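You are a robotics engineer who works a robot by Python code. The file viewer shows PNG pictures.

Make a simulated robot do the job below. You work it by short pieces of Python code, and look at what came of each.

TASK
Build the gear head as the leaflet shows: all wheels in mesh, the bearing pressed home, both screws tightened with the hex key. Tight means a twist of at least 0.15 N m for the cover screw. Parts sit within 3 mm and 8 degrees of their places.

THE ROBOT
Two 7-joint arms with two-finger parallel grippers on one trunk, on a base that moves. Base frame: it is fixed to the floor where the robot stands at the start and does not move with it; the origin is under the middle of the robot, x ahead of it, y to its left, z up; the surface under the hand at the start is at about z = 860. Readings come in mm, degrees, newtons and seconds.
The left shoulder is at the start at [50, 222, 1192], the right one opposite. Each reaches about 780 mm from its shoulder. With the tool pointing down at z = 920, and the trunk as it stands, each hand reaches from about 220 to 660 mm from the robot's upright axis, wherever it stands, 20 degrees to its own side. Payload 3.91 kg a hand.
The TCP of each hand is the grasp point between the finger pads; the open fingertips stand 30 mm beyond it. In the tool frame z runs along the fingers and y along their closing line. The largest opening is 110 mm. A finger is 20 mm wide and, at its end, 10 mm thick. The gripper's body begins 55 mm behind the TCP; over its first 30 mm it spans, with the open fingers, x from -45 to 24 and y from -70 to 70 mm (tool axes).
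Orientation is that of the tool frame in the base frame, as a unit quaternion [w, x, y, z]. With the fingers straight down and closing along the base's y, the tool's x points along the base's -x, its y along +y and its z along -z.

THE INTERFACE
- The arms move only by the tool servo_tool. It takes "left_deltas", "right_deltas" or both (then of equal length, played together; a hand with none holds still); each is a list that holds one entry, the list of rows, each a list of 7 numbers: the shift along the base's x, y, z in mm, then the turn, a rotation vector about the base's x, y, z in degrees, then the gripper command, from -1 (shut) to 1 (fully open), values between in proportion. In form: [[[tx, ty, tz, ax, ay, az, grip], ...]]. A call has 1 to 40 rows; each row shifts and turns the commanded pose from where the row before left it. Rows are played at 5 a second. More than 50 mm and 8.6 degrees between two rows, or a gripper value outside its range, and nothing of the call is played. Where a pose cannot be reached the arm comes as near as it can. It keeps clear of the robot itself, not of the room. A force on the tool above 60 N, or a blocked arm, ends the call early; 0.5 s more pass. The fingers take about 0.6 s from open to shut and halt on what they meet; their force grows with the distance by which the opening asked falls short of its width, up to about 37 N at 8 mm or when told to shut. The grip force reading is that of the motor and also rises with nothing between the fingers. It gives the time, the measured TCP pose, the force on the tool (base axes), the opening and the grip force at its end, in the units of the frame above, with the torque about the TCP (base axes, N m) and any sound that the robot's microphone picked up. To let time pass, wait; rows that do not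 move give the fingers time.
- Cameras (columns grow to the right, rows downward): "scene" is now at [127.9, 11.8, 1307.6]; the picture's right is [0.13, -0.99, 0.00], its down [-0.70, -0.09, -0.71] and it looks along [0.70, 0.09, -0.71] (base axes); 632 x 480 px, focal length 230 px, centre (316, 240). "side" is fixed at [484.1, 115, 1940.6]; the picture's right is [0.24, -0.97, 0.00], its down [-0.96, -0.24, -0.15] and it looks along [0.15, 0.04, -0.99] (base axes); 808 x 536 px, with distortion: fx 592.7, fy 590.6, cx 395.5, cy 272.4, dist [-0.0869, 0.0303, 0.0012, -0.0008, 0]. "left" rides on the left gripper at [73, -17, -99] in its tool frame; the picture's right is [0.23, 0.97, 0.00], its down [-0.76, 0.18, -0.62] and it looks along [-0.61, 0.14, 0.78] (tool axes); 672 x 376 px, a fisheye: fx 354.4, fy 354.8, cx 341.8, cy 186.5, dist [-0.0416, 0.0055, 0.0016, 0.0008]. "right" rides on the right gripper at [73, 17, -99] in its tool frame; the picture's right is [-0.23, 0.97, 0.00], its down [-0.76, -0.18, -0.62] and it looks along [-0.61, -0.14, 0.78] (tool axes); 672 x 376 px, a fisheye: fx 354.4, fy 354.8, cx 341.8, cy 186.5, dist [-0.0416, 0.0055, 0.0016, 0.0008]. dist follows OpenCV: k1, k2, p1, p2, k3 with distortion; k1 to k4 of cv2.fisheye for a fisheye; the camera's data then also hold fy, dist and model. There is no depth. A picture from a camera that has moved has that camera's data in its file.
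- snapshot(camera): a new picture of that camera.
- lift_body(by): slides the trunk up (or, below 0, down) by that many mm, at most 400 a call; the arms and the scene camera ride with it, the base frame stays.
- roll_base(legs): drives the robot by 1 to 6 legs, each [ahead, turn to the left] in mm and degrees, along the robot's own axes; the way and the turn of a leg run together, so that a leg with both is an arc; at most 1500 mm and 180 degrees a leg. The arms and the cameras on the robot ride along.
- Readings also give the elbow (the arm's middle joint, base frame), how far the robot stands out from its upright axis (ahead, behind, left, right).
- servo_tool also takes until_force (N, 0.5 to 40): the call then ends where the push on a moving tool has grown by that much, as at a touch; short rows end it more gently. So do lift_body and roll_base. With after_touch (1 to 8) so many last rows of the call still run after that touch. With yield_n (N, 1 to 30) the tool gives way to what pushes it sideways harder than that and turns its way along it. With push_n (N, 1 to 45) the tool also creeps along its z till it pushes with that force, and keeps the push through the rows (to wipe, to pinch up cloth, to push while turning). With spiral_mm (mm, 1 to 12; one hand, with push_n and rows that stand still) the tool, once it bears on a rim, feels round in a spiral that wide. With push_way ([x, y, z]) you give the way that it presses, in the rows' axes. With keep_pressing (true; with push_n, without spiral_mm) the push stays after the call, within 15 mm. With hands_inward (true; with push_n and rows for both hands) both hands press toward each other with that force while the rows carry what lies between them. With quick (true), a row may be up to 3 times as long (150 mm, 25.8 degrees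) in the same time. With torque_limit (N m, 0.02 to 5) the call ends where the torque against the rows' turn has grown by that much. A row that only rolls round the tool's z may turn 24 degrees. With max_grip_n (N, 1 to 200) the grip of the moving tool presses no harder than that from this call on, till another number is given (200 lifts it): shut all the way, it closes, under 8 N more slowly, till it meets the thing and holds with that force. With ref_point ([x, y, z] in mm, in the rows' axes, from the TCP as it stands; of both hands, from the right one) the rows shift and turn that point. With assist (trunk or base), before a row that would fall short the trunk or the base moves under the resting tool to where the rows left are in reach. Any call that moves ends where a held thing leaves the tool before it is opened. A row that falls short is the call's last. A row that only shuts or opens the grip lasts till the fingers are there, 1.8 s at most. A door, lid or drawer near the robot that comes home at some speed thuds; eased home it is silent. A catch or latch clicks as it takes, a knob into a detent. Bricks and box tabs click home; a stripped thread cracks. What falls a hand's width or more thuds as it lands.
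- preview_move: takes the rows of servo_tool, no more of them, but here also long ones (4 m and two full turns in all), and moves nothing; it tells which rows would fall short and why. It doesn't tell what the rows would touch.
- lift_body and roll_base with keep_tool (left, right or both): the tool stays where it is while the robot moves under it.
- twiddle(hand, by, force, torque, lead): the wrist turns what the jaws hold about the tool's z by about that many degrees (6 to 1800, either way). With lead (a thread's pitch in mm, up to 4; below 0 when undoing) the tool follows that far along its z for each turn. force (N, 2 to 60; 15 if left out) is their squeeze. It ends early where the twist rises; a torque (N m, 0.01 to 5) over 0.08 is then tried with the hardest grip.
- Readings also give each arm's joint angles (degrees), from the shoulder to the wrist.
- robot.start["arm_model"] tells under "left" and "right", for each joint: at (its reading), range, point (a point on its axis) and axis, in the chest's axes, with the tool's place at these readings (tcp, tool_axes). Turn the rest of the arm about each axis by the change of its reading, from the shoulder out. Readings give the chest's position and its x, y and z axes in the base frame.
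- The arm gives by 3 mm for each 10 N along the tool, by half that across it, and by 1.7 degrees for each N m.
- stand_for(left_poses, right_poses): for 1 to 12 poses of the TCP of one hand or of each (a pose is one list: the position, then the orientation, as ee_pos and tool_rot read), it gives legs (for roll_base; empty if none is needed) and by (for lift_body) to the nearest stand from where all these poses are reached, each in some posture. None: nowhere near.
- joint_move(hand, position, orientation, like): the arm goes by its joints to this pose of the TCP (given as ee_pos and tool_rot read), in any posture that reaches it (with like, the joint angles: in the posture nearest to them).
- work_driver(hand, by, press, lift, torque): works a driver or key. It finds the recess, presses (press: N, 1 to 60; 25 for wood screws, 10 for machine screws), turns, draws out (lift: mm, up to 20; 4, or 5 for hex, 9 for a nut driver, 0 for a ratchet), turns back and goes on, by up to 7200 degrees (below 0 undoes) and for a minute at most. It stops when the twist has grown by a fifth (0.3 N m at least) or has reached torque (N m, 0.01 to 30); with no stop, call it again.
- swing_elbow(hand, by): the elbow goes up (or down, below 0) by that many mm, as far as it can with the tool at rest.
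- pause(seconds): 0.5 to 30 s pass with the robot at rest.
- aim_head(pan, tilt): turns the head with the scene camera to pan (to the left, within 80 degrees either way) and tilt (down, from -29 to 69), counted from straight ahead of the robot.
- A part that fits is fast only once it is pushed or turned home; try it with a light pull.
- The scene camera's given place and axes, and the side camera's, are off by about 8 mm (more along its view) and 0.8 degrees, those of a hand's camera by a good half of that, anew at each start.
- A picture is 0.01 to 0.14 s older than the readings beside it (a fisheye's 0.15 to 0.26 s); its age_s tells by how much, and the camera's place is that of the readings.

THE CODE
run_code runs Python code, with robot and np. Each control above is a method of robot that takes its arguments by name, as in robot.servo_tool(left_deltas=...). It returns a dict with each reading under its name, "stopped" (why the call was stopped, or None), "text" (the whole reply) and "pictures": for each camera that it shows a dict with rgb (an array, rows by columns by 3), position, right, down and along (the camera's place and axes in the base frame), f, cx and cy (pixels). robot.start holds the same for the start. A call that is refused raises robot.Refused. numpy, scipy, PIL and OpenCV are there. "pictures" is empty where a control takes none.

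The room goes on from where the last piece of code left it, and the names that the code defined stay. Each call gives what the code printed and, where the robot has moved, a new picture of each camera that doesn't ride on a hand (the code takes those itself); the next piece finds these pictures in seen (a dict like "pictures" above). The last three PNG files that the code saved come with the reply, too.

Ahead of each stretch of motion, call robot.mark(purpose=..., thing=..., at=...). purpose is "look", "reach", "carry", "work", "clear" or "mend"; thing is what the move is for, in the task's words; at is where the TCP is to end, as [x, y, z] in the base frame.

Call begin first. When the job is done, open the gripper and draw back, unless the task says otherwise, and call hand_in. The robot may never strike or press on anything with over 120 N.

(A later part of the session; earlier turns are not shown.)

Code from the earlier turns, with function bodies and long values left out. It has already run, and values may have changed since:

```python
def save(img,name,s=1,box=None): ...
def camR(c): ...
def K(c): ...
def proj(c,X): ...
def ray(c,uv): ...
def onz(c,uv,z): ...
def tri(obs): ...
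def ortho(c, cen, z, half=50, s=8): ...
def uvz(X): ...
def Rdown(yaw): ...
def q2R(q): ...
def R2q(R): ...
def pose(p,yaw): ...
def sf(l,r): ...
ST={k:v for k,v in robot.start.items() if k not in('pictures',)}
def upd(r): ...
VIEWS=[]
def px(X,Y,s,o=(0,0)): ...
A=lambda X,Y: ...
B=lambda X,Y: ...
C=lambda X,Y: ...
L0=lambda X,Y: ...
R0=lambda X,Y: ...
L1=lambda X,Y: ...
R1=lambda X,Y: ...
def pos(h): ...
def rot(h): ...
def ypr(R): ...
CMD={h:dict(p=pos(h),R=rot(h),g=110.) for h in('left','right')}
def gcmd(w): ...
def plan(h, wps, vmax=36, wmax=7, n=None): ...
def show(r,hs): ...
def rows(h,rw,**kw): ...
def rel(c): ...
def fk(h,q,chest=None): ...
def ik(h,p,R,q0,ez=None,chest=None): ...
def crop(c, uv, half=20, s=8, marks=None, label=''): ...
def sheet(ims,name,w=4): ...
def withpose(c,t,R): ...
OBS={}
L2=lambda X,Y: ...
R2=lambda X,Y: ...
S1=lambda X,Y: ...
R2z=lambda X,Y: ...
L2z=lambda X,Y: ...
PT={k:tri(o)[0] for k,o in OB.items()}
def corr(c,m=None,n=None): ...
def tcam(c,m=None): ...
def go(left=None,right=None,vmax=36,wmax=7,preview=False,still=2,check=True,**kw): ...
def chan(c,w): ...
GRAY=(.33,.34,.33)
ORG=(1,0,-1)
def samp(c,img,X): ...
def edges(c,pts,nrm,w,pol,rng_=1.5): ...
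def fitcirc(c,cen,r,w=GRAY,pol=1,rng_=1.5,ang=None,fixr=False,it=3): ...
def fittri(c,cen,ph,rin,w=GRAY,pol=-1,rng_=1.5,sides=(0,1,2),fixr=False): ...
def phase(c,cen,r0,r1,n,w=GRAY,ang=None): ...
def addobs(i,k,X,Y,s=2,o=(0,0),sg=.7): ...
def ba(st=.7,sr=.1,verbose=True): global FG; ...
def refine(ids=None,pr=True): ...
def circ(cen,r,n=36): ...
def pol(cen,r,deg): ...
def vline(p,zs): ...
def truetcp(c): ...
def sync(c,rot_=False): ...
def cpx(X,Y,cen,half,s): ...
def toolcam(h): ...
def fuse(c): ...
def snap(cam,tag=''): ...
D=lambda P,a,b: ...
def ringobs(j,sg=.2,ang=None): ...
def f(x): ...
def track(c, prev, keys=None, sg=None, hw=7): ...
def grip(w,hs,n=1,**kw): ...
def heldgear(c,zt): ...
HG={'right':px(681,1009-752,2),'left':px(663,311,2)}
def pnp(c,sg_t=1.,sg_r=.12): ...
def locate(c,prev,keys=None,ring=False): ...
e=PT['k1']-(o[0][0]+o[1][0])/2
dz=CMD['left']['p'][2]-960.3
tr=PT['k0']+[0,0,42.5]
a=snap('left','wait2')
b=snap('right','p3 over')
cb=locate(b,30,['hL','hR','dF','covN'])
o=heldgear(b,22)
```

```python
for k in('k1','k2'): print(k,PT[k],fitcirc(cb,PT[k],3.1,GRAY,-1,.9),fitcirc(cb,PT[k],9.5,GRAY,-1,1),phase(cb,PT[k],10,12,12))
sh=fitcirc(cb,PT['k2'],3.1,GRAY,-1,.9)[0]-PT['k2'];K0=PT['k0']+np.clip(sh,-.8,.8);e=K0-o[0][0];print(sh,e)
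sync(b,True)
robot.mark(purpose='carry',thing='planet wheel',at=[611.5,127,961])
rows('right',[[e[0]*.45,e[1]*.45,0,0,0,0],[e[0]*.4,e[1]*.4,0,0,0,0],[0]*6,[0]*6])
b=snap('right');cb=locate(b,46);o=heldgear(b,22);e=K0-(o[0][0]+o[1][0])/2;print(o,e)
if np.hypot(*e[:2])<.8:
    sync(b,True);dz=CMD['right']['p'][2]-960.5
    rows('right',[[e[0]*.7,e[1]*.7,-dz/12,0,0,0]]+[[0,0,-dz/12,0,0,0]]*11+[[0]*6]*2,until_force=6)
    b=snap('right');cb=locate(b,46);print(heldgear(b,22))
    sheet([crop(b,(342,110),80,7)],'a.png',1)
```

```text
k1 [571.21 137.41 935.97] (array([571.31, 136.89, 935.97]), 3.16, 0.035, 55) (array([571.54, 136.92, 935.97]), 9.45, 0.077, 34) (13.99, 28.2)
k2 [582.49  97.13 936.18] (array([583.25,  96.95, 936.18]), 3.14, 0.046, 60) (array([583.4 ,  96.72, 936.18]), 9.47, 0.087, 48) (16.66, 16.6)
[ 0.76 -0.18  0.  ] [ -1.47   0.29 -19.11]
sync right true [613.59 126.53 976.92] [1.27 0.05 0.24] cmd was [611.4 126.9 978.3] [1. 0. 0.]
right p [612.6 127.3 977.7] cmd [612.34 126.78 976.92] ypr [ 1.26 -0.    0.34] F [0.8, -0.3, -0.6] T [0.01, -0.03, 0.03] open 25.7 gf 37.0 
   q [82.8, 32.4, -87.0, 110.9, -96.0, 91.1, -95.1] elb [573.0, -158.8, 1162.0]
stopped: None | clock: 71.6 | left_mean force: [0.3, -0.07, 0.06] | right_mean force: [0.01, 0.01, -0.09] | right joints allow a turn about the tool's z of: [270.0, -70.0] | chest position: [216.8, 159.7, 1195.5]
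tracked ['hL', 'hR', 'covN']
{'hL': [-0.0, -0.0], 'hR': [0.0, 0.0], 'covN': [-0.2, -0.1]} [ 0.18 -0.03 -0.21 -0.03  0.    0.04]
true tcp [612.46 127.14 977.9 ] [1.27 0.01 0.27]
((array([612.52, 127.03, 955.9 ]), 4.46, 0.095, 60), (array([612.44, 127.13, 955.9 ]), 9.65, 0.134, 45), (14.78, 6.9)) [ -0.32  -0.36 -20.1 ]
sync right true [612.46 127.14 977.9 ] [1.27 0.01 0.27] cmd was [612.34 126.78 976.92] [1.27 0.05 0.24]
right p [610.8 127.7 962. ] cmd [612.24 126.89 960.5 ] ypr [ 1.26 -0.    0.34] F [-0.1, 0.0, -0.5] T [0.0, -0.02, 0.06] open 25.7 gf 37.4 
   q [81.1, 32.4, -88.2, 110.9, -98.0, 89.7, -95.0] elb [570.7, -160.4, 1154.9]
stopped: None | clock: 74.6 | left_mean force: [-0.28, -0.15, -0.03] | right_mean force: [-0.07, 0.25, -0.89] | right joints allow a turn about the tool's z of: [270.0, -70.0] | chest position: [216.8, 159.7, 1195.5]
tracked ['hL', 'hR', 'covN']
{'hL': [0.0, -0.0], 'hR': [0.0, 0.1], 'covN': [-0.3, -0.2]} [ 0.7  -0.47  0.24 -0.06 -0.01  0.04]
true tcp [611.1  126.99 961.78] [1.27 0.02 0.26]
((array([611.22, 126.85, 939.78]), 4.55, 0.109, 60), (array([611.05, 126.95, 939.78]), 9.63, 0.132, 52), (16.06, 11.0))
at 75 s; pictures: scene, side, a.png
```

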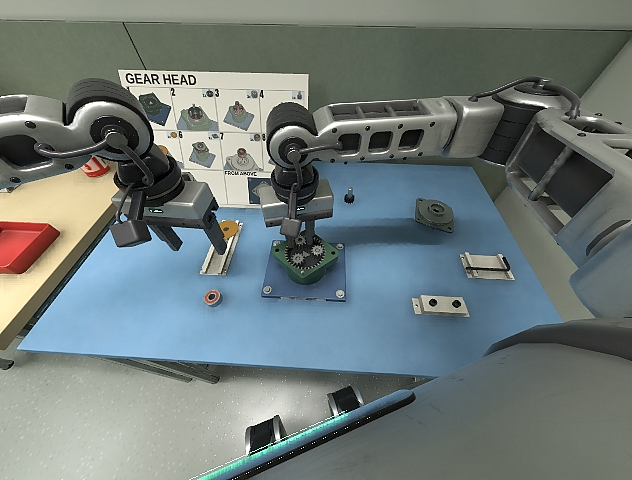

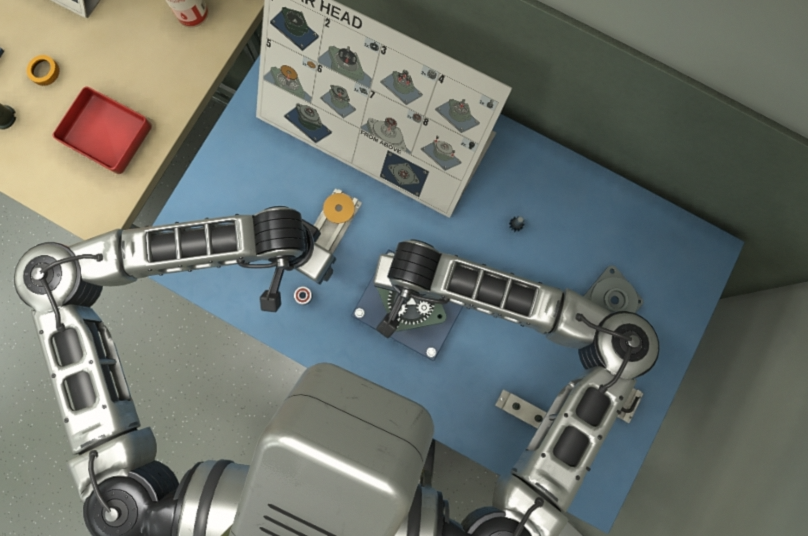

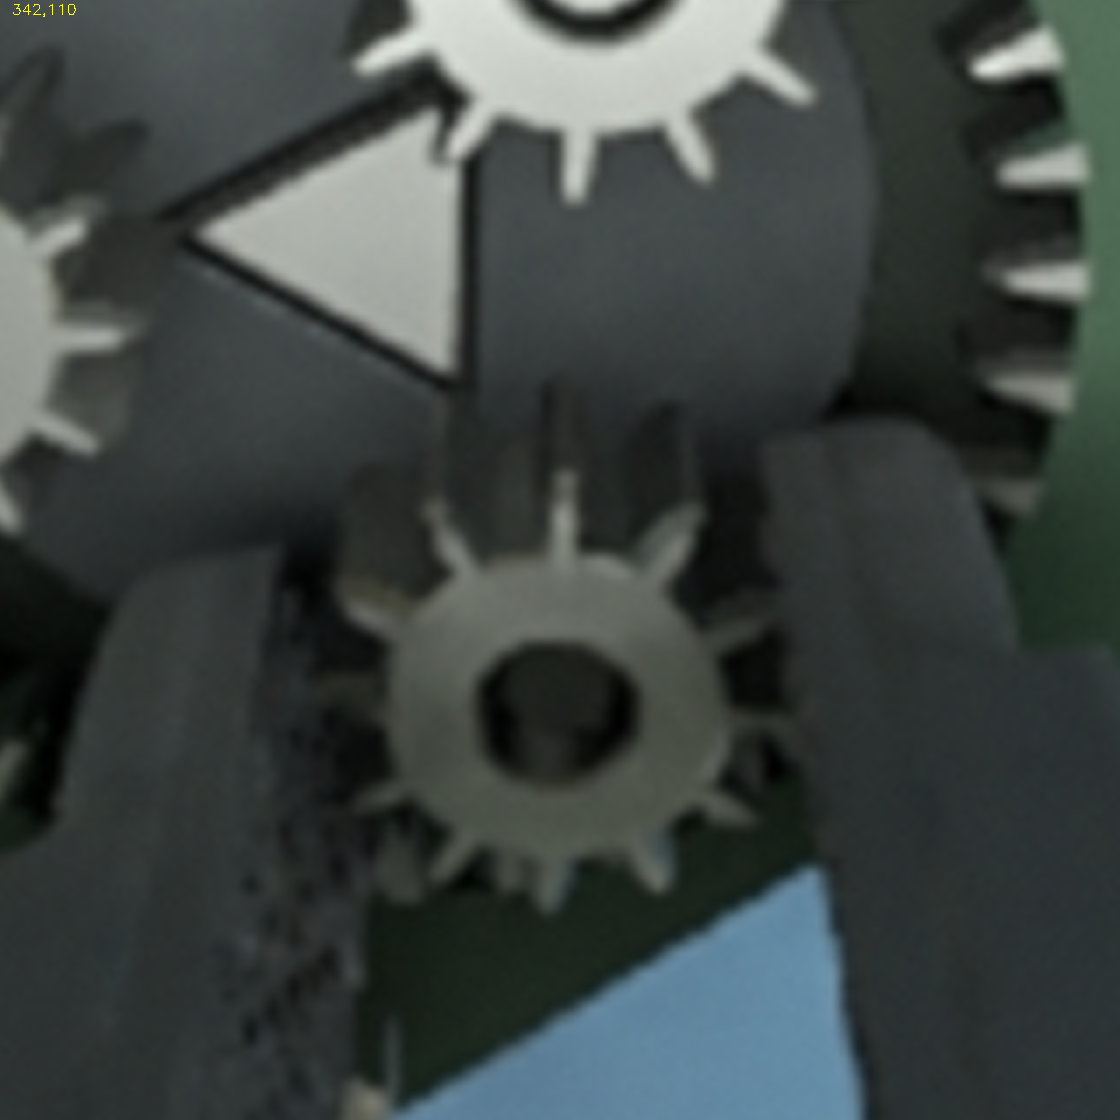

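```python
sync(b,True)
robot.mark(purpose='clear',thing='planet wheel',at=[611,127,987])
rows('right',[[0,0,-.5,0,0,0,33],[0,0,.3,0,0,0,33],[0,0,4,0,0,0,33],[0,0,10,0,0,0,33],[0,0,10,0,0,0,33]])
robot.mark(purpose='reach',thing='sun wheel',at=(PT['sun']+[0,0,10]).tolist())
go(None,[((660,70,1000),0,30),(PT['sun']+[-6,3,75],0,28),(PT['sun']+[0,0,42],None,None)],vmax=30)
a=snap('left','three in');b=snap('right','sun pre');print(a['id'])
save(np.vstack([a['rgb'],b['rgb']]),'c.png',2)
cb=corr(b);sheet([crop(a,(66,112),55,8),crop(cb,proj(cb,PT['sun']-[0,0,22])[0],55,8,proj(cb,PT['sun']))],'a.png',2)
```

```text
sync right true [611.1  126.99 961.78] [1.27 0.02 0.26] cmd was [612.24 126.89 960.5 ] [1.27 0.01 0.27]
right p [611.6 127.  985.5] cmd [611.1  126.99 985.58] ypr [ 1.26 -0.    0.34] F [-0.2, 0.0, -0.5] T [0.02, 0.02, 0.0] open 32.7 gf 0.0 
   q [83.4, 32.5, -86.3, 111.5, -95.2, 91.9, -94.7] elb [575.2, -159.0, 1165.3]
stopped: None | clock: 76.2 | right joints allow a turn about the tool's z of: [270.0, -70.0] | chest position: [216.8, 159.7, 1195.5]
right p [781.  -33.2 943.8] cmd [781.05 -32.22 944.81] ypr [ 0.11  0.23 -0.11] F [-1.4, -0.5, 0.0] T [-0.04, 0.0, -0.05] open 29.4 gf 0.1 
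   q [81.5, 42.0, -87.6, 74.9, -95.3, 85.5, -139.3] elb [550.0, -206.9, 1159.3]
stopped: None | clock: 78.9 | left_mean force: [0.05, -0.16, -0.04] | right_mean force: [0.05, -0.02, -0.1] | right joints allow a turn about the tool's z of: [310.0, -30.0] | chest position: [216.6, 160.2, 1193.1]
49
at 79 s; pictures: scene, side, c.png, a.png
```

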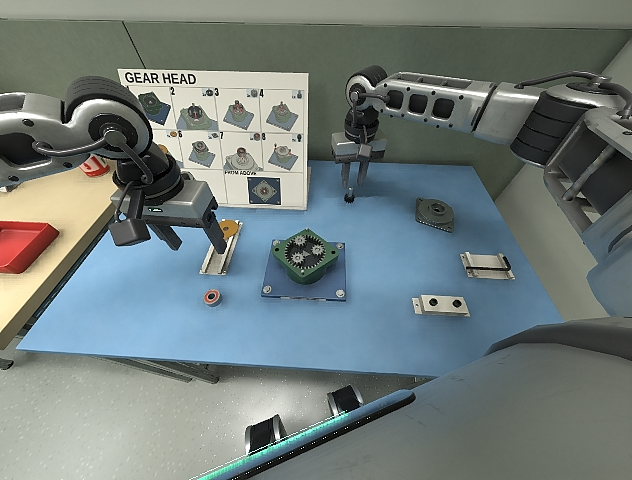

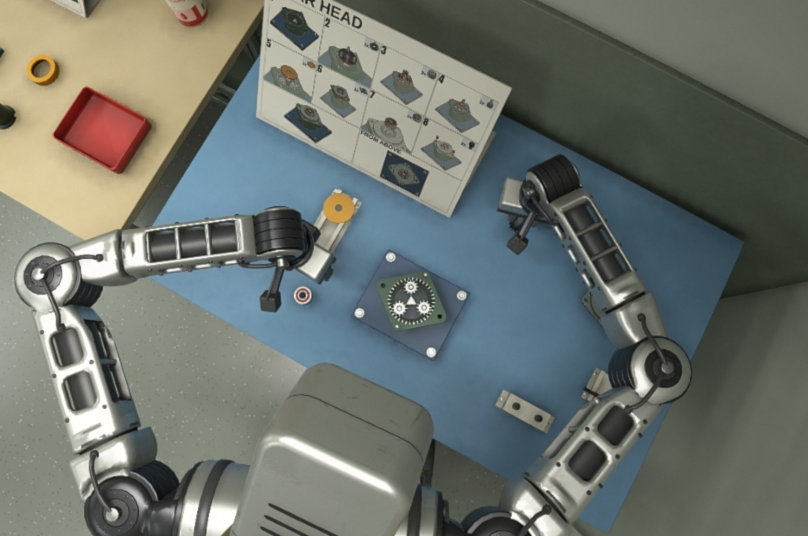

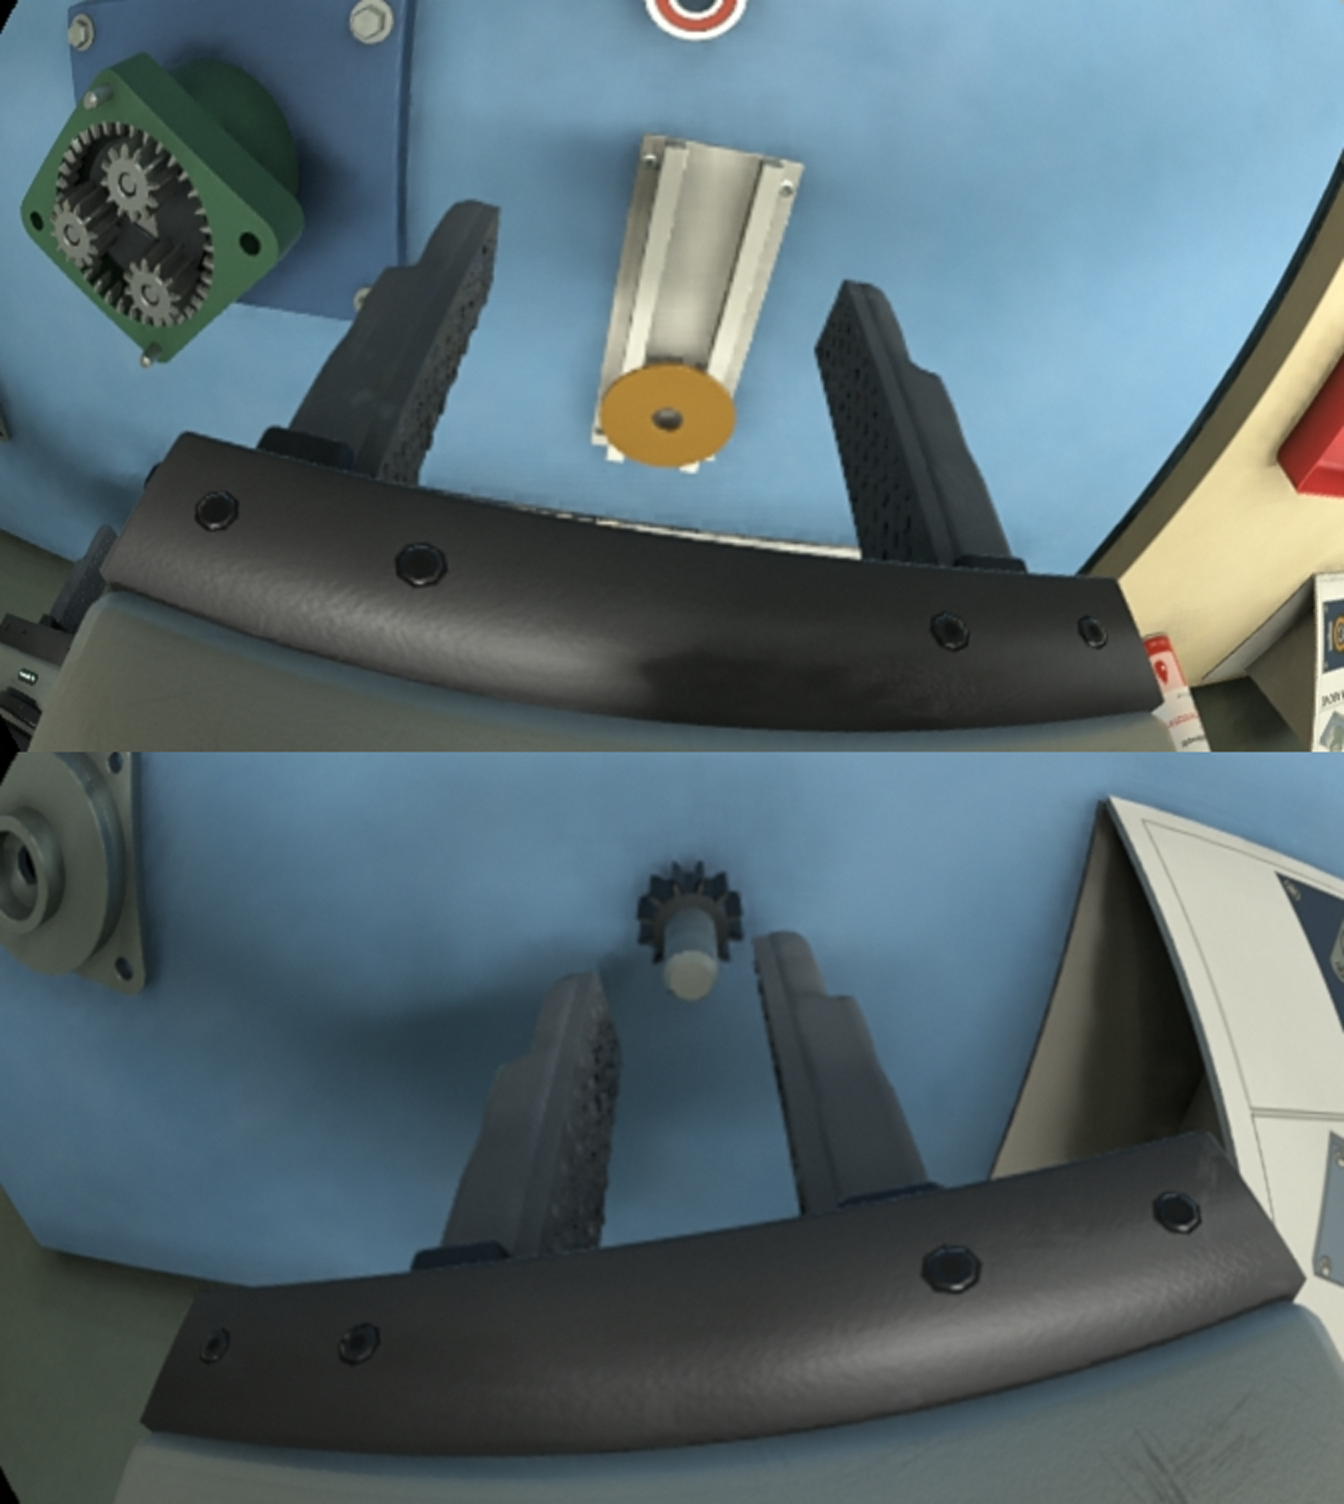

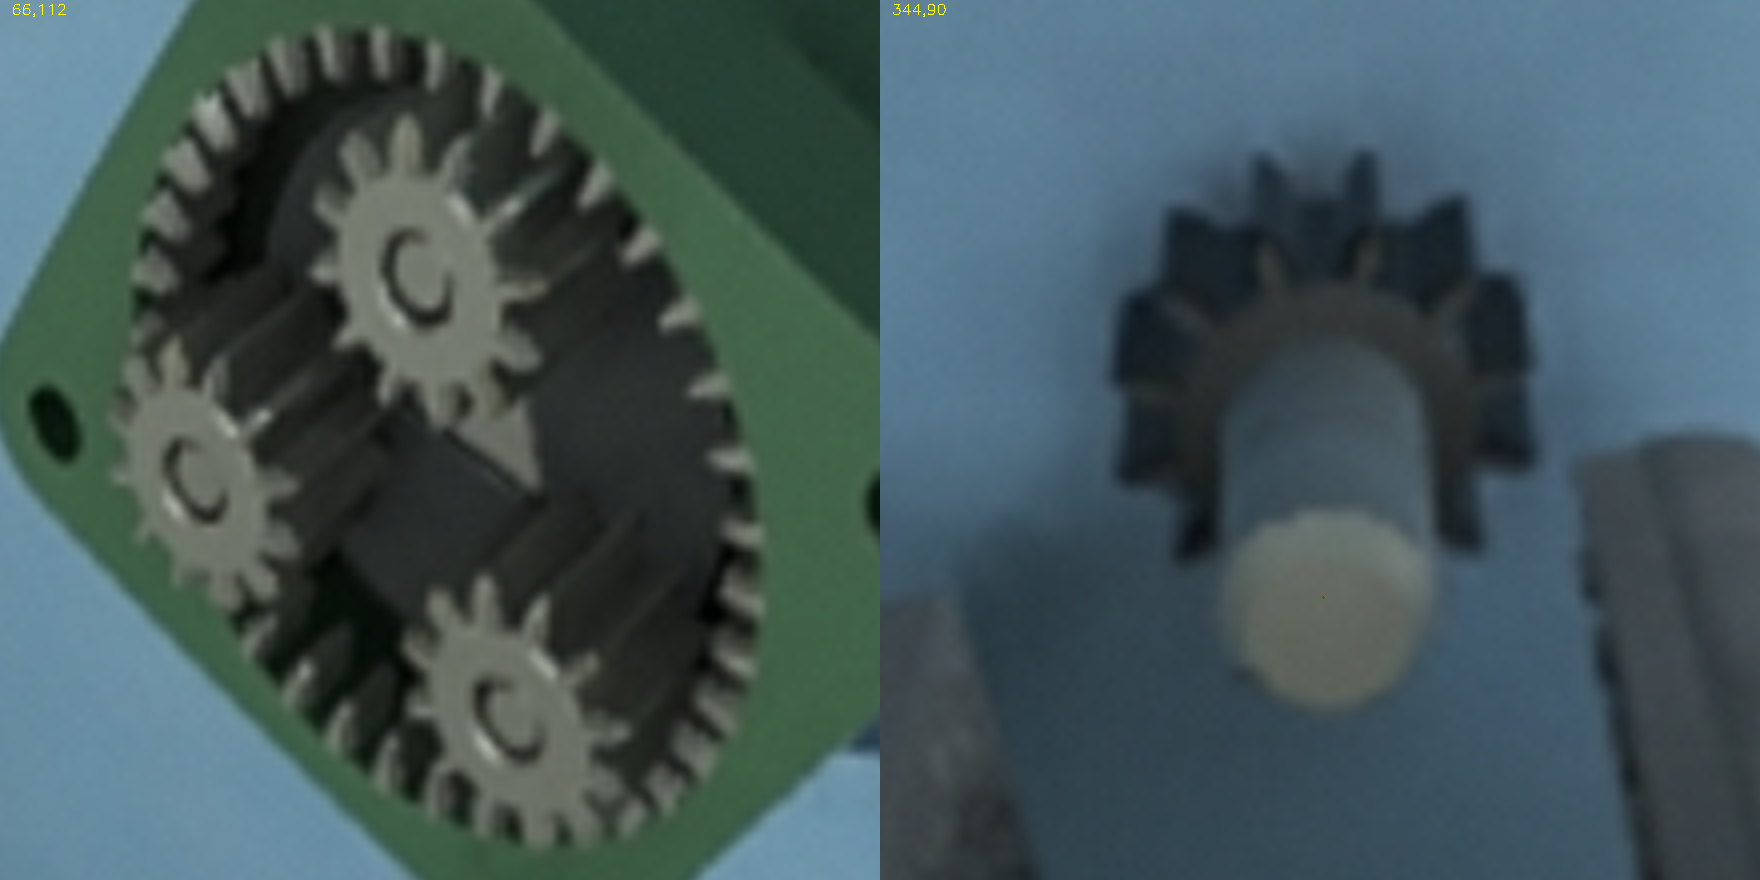

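```python
OBS[(50,'sun')]=(cpx(1328-880,629,(344,90),55,8),.5);addobs(50,'covF',123,968-752);addobs(50,'covL',116,762-752)
for k in list(OBS):
    if k[1]=='sun' and k[0] in(16,18,20,21,23): OBS[k]=(OBS[k][0],1.5)
ba(st=.6,verbose=False);cb=corr(VIEWS[50]);print(PT['sun'],truetcp(VIEWS[50])[0],{j:(proj(corr(VIEWS[j]),PT['sun'])[0]-OBS[(j,k)][0]).round(1).tolist() for j,k in OBS if k=='sun'})
o=fitcirc(cb,[*PT['sun'][:2],876],9.5,ORG,-1,1.5,ang=np.arange(80,255,3),fixr=True);print(o)
print(fitcirc(cb,PT['sun'],5,ORG,-1,1.5),fitcirc(cb,o[0],6,GRAY,-1,1.5,ang=np.arange(80,255,3)))
ph=phase(cb,o[0],10,12,12,ORG,np.arange(75,255,.5));print(ph)
Mk=np.vstack([pol(o[0],12.7,ph[0]+np.arange(12)*30),pol(o[0]-[0,0,16],13.5,ph[0]+np.arange(12)*30),circ(o[0],6,24),vline(o[0],[900,904,908])])
sheet([crop(cb,(344,90),55,8,proj(cb,Mk))],'a.png',1)
ca=locate(VIEWS[49],29,['hL','dB','dF','bea','bFL','bBL','bFR'])
for k in('k0','k1','k2'): print(k,PT[k],fitcirc(ca,PT[k],9.5,GRAY,-1,1),phase(ca,PT[k],10,12,12))
```

```text
[783.16 -33.01 901.44] [780.36 -33.69 944.03] {7: [0.2, -0.3], 8: [0.0, -0.4], 3: [-0.1, 0.9], 16: [1.5, 0.7], 18: [0.0, 0.3], 20: [-0.2, 0.0], 21: [-0.1, -0.2], 23: [-0.2, 0.3], 50: [-0.0, -0.2]}
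(array([781.98, -32.72, 876.  ]), 9.5, 0.31, 59)
(array([782.03, -32.71, 901.44]), 5.91, 0.196, 60) (array([782.06, -32.45, 876.  ]), 5.82, 0.114, 59)
(4.67, 2.4)
tracked ['hL', 'dB', 'dF', 'bFL', 'bFR']
{'hL': [-0.0, 0.0], 'dB': [-0.3, 0.1], 'dF': [0.2, -0.3], 'bFL': [-0.1, -0.1], 'bFR': [0.7, -0.1]} [ 0.03  0.31 -0.33  0.06 -0.03 -0.02]
true tcp [ 603.37  304.59 1000.84] [-16.79  -0.05  -0.29]
k0 [611.53 127.11 935.45] (array([612.11, 124.93, 935.45]), 9.78, 0.225, 51) (17.3, 4.8)
k1 [571.26 137.49 935.94] (array([571.51, 135.81, 935.94]), 9.61, 0.263, 56) (13.87, 7.0)
k2 [582.57  97.24 936.05] (array([582.82,  95.61, 936.05]), 9.82, 0.301, 57) (16.77, 7.2)
at 79 s; pictures: a.png
```

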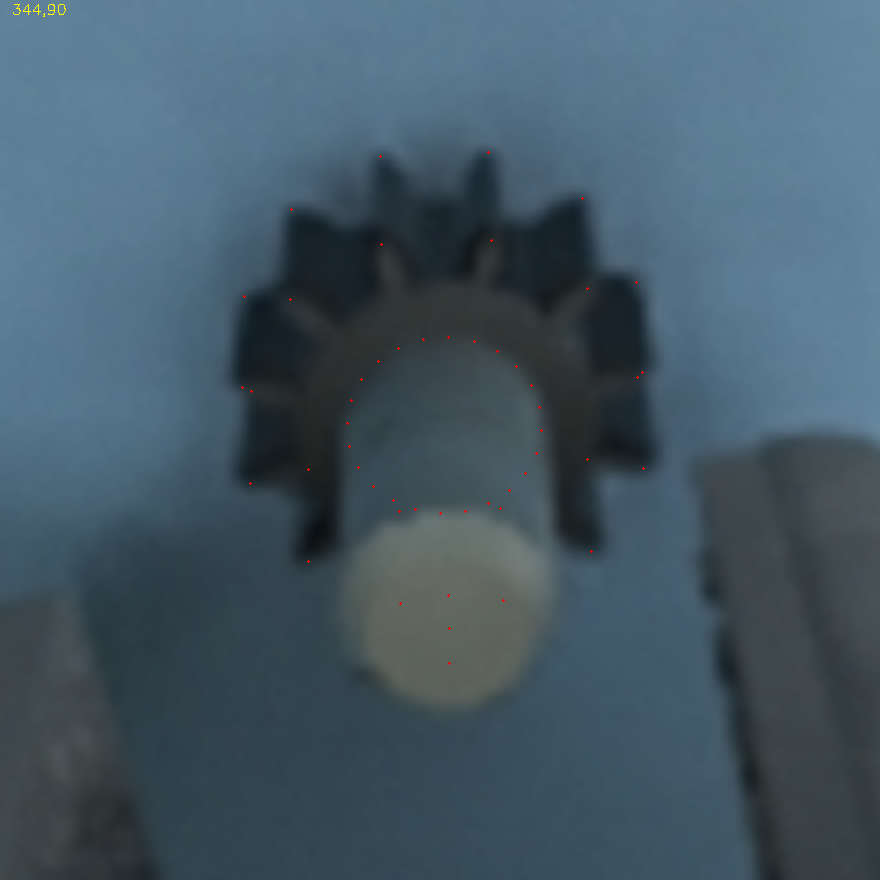

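```python
sync(VIEWS[50],True);H=PT['ring'].copy()
robot.mark(purpose='reach',thing='sun wheel',at=[782.2,-32.7,914])
go(None,[((781.9,-32.9,914),0,22)],vmax=12,still=1)
grip(0,['right'])
assert 9<ST['right_opening']<13
b=snap('right','sun gripped');zts=truetcp(b)[0][2]-876;print(b['id'],truetcp(b)[0],zts)
robot.mark(purpose='carry',thing='sun wheel',at=[H[0],H[1],975])
go(None,[((780,-32,955),None,None),((720,20,1003),-2,None),((H[0]+12,H[1]-10,1008),-4.2,None),((H[0],H[1],1001),None,None),((H[0],H[1],996.5),None,None)],vmax=28)
a=snap('left','wait3');b=snap('right','sun over');print(a['id'])
ca=locate(a,49);cb=locate(b,46)
sheet([crop(a,(66,125),55,8),crop(b,(342,110),110,4)],'a.png',2)
```

```text
sync right true [780.36 -33.69 944.03] [ 0.15  0.24 -0.21] cmd was [781.05 -32.22 944.81] [0. 0. 0.]
right p [783.5 -30.7 913.9] cmd [781.9 -32.9 914. ] ypr [-0.34  0.11 -0.11] F [-0.2, -1.0, -0.1] T [-0.02, 0.01, -0.01] open 22.6 gf 0.1 
   q [78.6, 40.4, -88.3, 72.3, -96.6, 82.2, -139.6] elb [555.2, -198.0, 1148.6]
stopped: None | clock: 80.2 | right joints allow a turn about the tool's z of: [310.0, -30.0] | chest position: [216.6, 160.3, 1193.1]
right p [783.4 -31.1 914.3] cmd [781.9 -32.9 914. ] ypr [-0.46  0.23  0.23] F [0.5, -0.6, -0.4] T [0.0, 0.0, 0.02] open 10.9 gf 37.0 
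   q [78.5, 40.7, -88.1, 72.5, -96.4, 81.9, -139.7] elb [552.3, -198.9, 1145.4]
stopped: None | clock: 80.8 | left_mean force: [-0.31, -0.06, -0.05] | right_mean force: [0.2, 0.15, 0.39] | right joints allow a turn about the tool's z of: [310.0, -30.0] | chest position: [216.6, 160.3, 1193.1]
51 [782.69 -30.88 914.18] 38.18267026932563
right p [590.7 122.4 997.8] cmd [589.03 120.77 996.5 ] ypr [-4.59  0.23 -0.01] F [0.6, 0.8, -1.1] T [0.01, -0.03, -0.05] open 10.9 gf 37.4 
   q [85.3, 33.6, -86.3, 116.3, -92.8, 92.7, -85.1] elb [572.3, -165.4, 1175.9]
stopped: None | clock: 84.1 | left_mean force: [-0.08, -0.11, 0.19] | right_mean force: [-0.1, -0.02, -0.98] | right joints allow a turn about the tool's z of: [260.0, -80.0] | chest position: [216.2, 159.8, 1195.6]
52
tracked ['hL', 'dB', 'dF', 'bFL', 'bFR']
{'hL': [-0.0, 0.0], 'dB': [-0.2, 0.3], 'dF': [0.2, -0.3], 'bFL': [-0.1, -0.0], 'bFR': [0.7, -0.1]} [-0.08  0.21 -0.31  0.06 -0.03 -0.02]
true tcp [ 603.35  304.44 1000.77] [-16.8   -0.04  -0.29]
tracked ['hL', 'hR', 'covN']
{'hL': [-0.0, -0.1], 'hR': [0.0, 0.1], 'covN': [-0.2, -0.3]} [-0.48 -0.63 -0.14 -0.05  0.04  0.03]
true tcp [590.01 122.48 997.78] [-4.56  0.3  -0.02]
at 84 s; pictures: scene, side, a.png
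```

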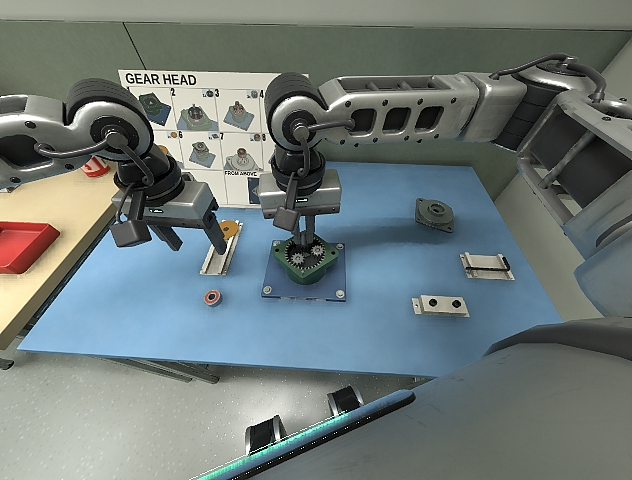

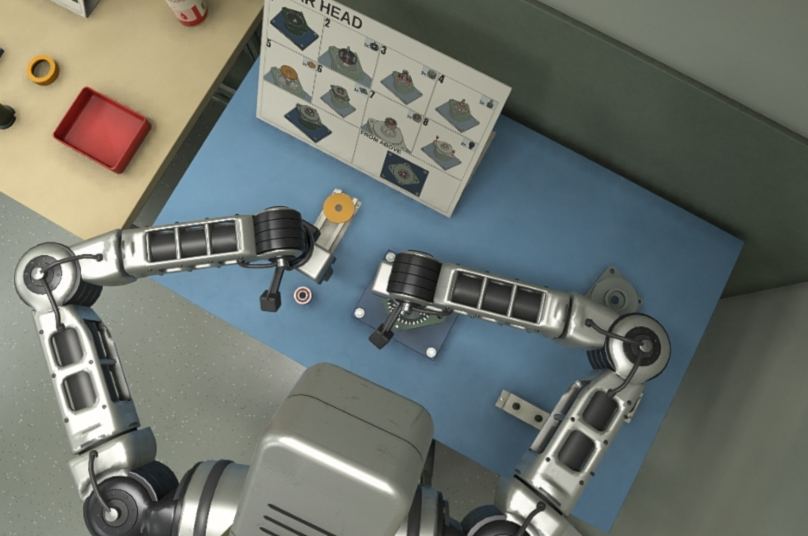

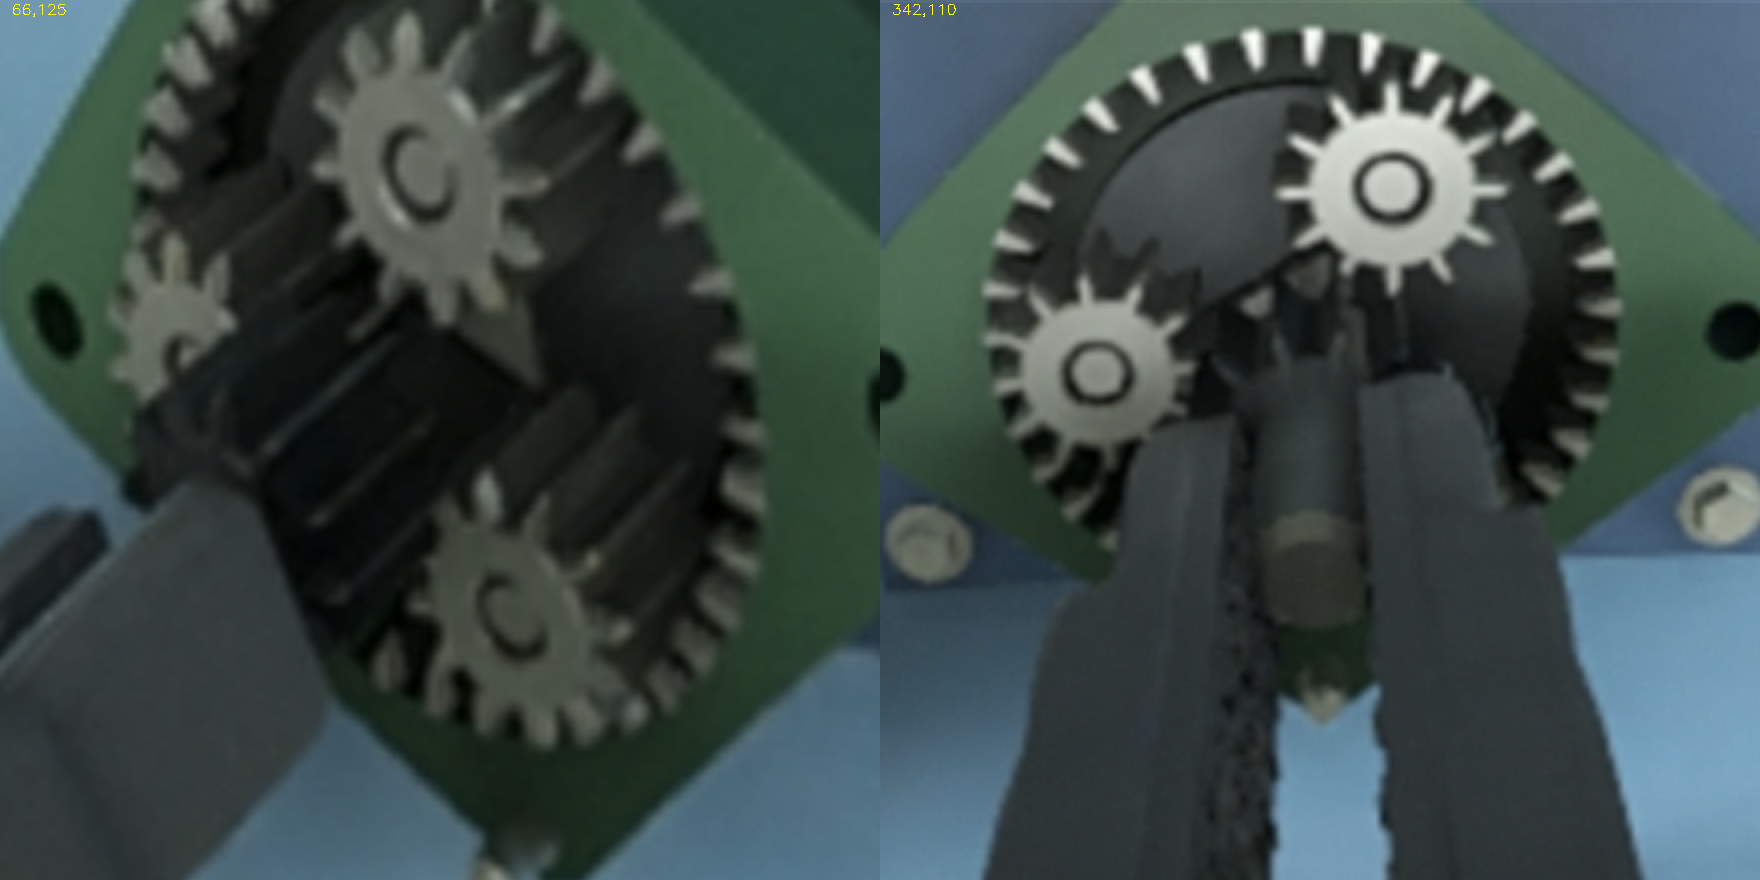

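```python
def bright(c,g=.55):
    d=dict(c);d['rgb']=(255*(c['rgb']/255.)**g).astype(np.uint8);return d
c51=corr(VIEWS[51]);p0,R0_=truetcp(VIEWS[51])
o=fitcirc(c51,[p0[0]-.5,p0[1],876],6,GRAY,-1,1.5,ang=np.arange(110,225,3),fixr=True);print(o,fitcirc(c51,o[0],9.5,ORG,-1,1.5,ang=np.arange(135,215,2),fixr=True))
ph=phase(c51,o[0],10,12,12,ORG,np.arange(140,230,.5));print(ph)
SUNT=R0_.inv().apply(o[0]-p0);SUNPH=ph[0]-ypr(R0_)[0];print(SUNT,SUNPH)
def sunmarks(c):
    p,R=truetcp(c);X=p+R.apply(SUNT);an=SUNPH+ypr(R)[0]+np.arange(12)*30;print('sun at',X,an[0])
    return np.vstack([pol(X,12.7,an),pol(X-[0,0,16],13.5,an),circ(X,6,24),circ(X+[0,0,27.5],4.8,24)])
Mk=sunmarks(b)
sheet([crop(bright(c51),(342,115),55,6,proj(c51,sunmarks(VIEWS[51]))),crop(bright(cb),(342,115),55,6,proj(cb,Mk)),crop(bright(ca),(55,127),33,10,proj(ca,Mk))],'a.png',3)
for k in('k1','k2'):
    o=fitcirc(cb,PT[k]+[0,0,1.3],9.5,GRAY,-1,1);print(k,o,phase(cb,o[0],10,12,12))
print(H)
```

```text
(array([781.62, -30.82, 876.  ]), 6.0, 0.055, 38) (array([781.51, -31.26, 876.  ]), 9.5, 0.302, 40)
(3.59, 2.6)
[ 0.96 -0.12 38.19] 4.0448991879347425
sun at [588.84 122.44 959.6 ] -0.5125666797130375
sun at [781.62 -30.82 876.  ] 3.5900000000000003
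k1 (array([571.13, 137.19, 937.24]), 9.43, 0.099, 51) (14.11, 32.8)
k2 (array([582.32,  97.24, 937.35]), 9.51, 0.122, 55) (16.1, 18.9)
[589.03 120.77 929.29]
at 84 s; pictures: a.png
```

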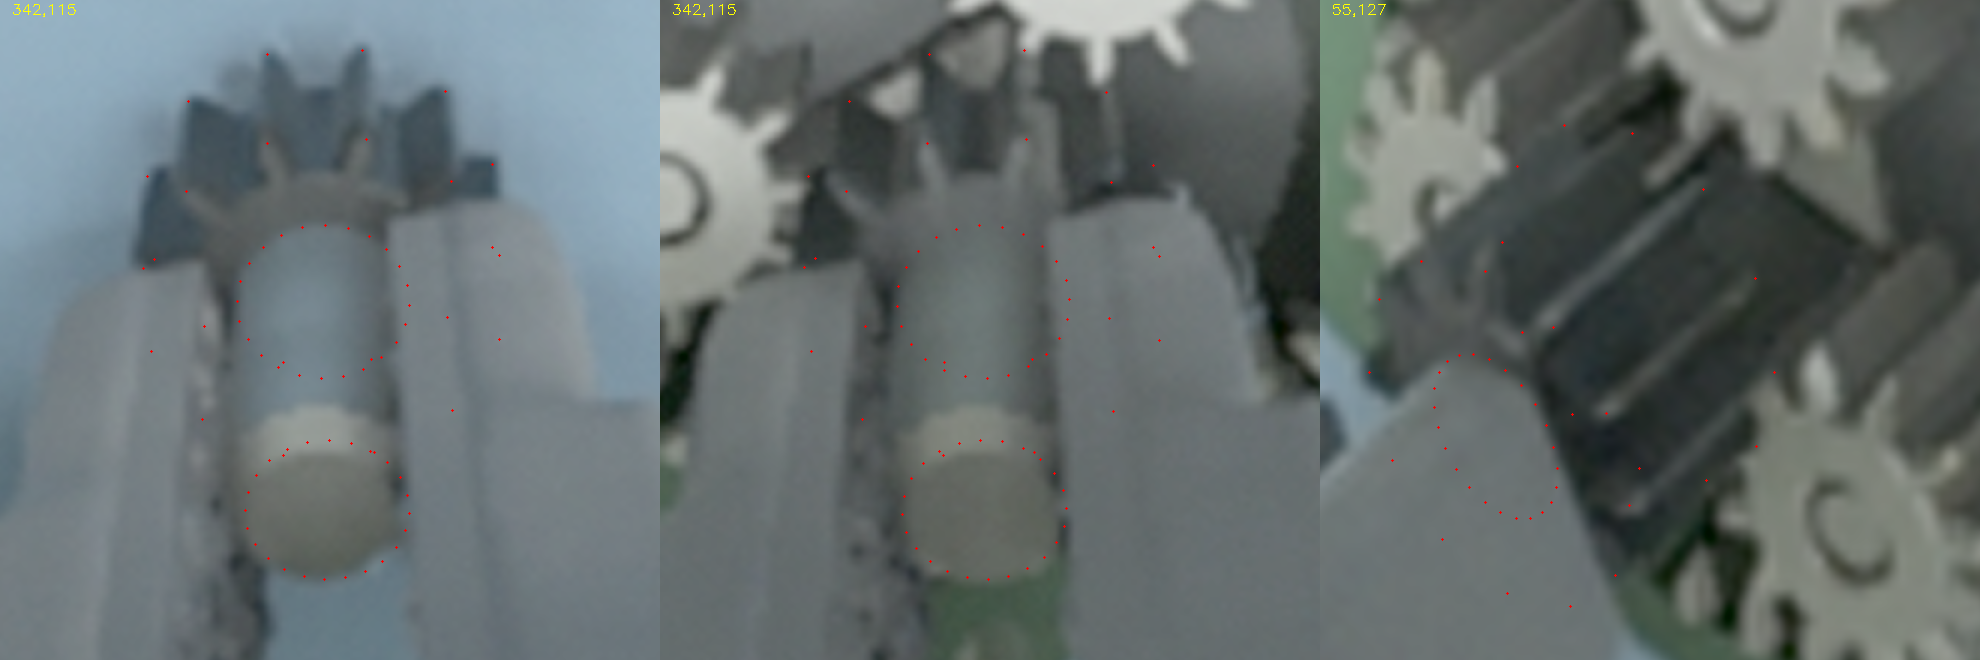

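```python
sync(b,True);TS=np.array([588.7,120.6,0])
rows('right',[[-.1,-.9,-1.5,0,0,.4],[0,-.7,-1.6,0,0,.3],[0]*6,[0]*6])
b=snap('right');cb=locate(b,53);p,R=truetcp(b);e=TS-(p+R.apply(SUNT));print(e,SUNPH+ypr(R)[0])
if np.hypot(*e[:2])<1.:
    sync(b,True);dz=p[2]-973
    rows('right',[[e[0]*.8,e[1]*.8,-dz/16,0,0,0]]+[[0,0,-dz/16,0,0,0]]*15+[[0]*6]*2,until_force=6)
    b=snap('right');cb=locate(b,53);sunmarks(b);a=snap('left')
    sheet([crop(bright(a),(66,120),55,8),crop(bright(b),(342,110),110,4)],'a.png',2)
```

```text
sync right true [590.01 122.48 997.78] [-4.56  0.3  -0.02] cmd was [589.03 120.77 996.5 ] [-4.2  0.   0. ]
right p [590.8 121.  993.7] cmd [589.91 120.88 994.68] ypr [-3.9  -0.12 -0.11] F [0.1, -0.5, -1.8] T [0.02, -0.04, 0.02] open 10.9 gf 36.7 
   q [85.0, 33.8, -86.7, 116.5, -93.6, 92.4, -85.8] elb [572.3, -165.0, 1174.0]
stopped: None | clock: 85.0 | left_mean force: [-0.25, 0.01, -0.04] | right_mean force: [0.24, -0.14, -1.09] | right joints allow a turn about the tool's z of: [260.0, -80.0] | chest position: [216.2, 159.8, 1195.6]
tracked ['hL', 'hR', 'covN']
{'hL': [0.0, -0.0], 'hR': [-0.0, 0.0], 'covN': [0.1, -0.3]} [0.06 0.3  0.26 0.04 0.01 0.03]
true tcp [590.45 121.01 993.96] [-3.86 -0.14 -0.05]
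[  -0.88   -0.32 -955.77] 0.18302459484009503
sync right true [590.45 121.01 993.96] [-3.86 -0.14 -0.05] cmd was [589.91 120.88 994.68] [-3.86  0.3  -0.02]
right p [589.2 121.9 975.9] cmd [589.2 121.9 975.9] ypr [-3.78 -0.12 -0.23] F [0.2, -0.8, 0.7] T [-0.01, 0.01, -0.01] open 10.9 gf 36.8 
   q [82.9, 33.9, -88.2, 116.5, -96.3, 90.7, -85.9] elb [572.4, -165.6, 1165.6]
stopped: stopped in row 18 (right hand): the force on the tool changed by as much as was asked; the commanded pose now lies on the row's line, as far along as the tool got | clock: 89.0 | left_mean force: [0.32, 0.16, 0.45] | right_mean force: [0.36, -1.49, 4.71] | right joints allow a turn about the tool's z of: [260.0, -80.0] | chest position: [216.1, 159.7, 1195.6] | stopped in row 18 (right hand): the force on the tool changed by as much as was asked; the commanded pose now lies on the row's line, as far along as the tool got
tracked ['hL', 'hR', 'covN']
{'hL': [-0.0, -0.0], 'hR': [0.0, 0.0], 'covN': [0.2, -0.3]} [ 0.68  0.34 -0.4   0.05 -0.    0.03]
true tcp [589.68 120.92 975.01] [-3.79 -0.11 -0.1 ]
sun at [588.78 120.79 936.83] 0.254120825946234
at 89 s; pictures: scene, side, a.png
```

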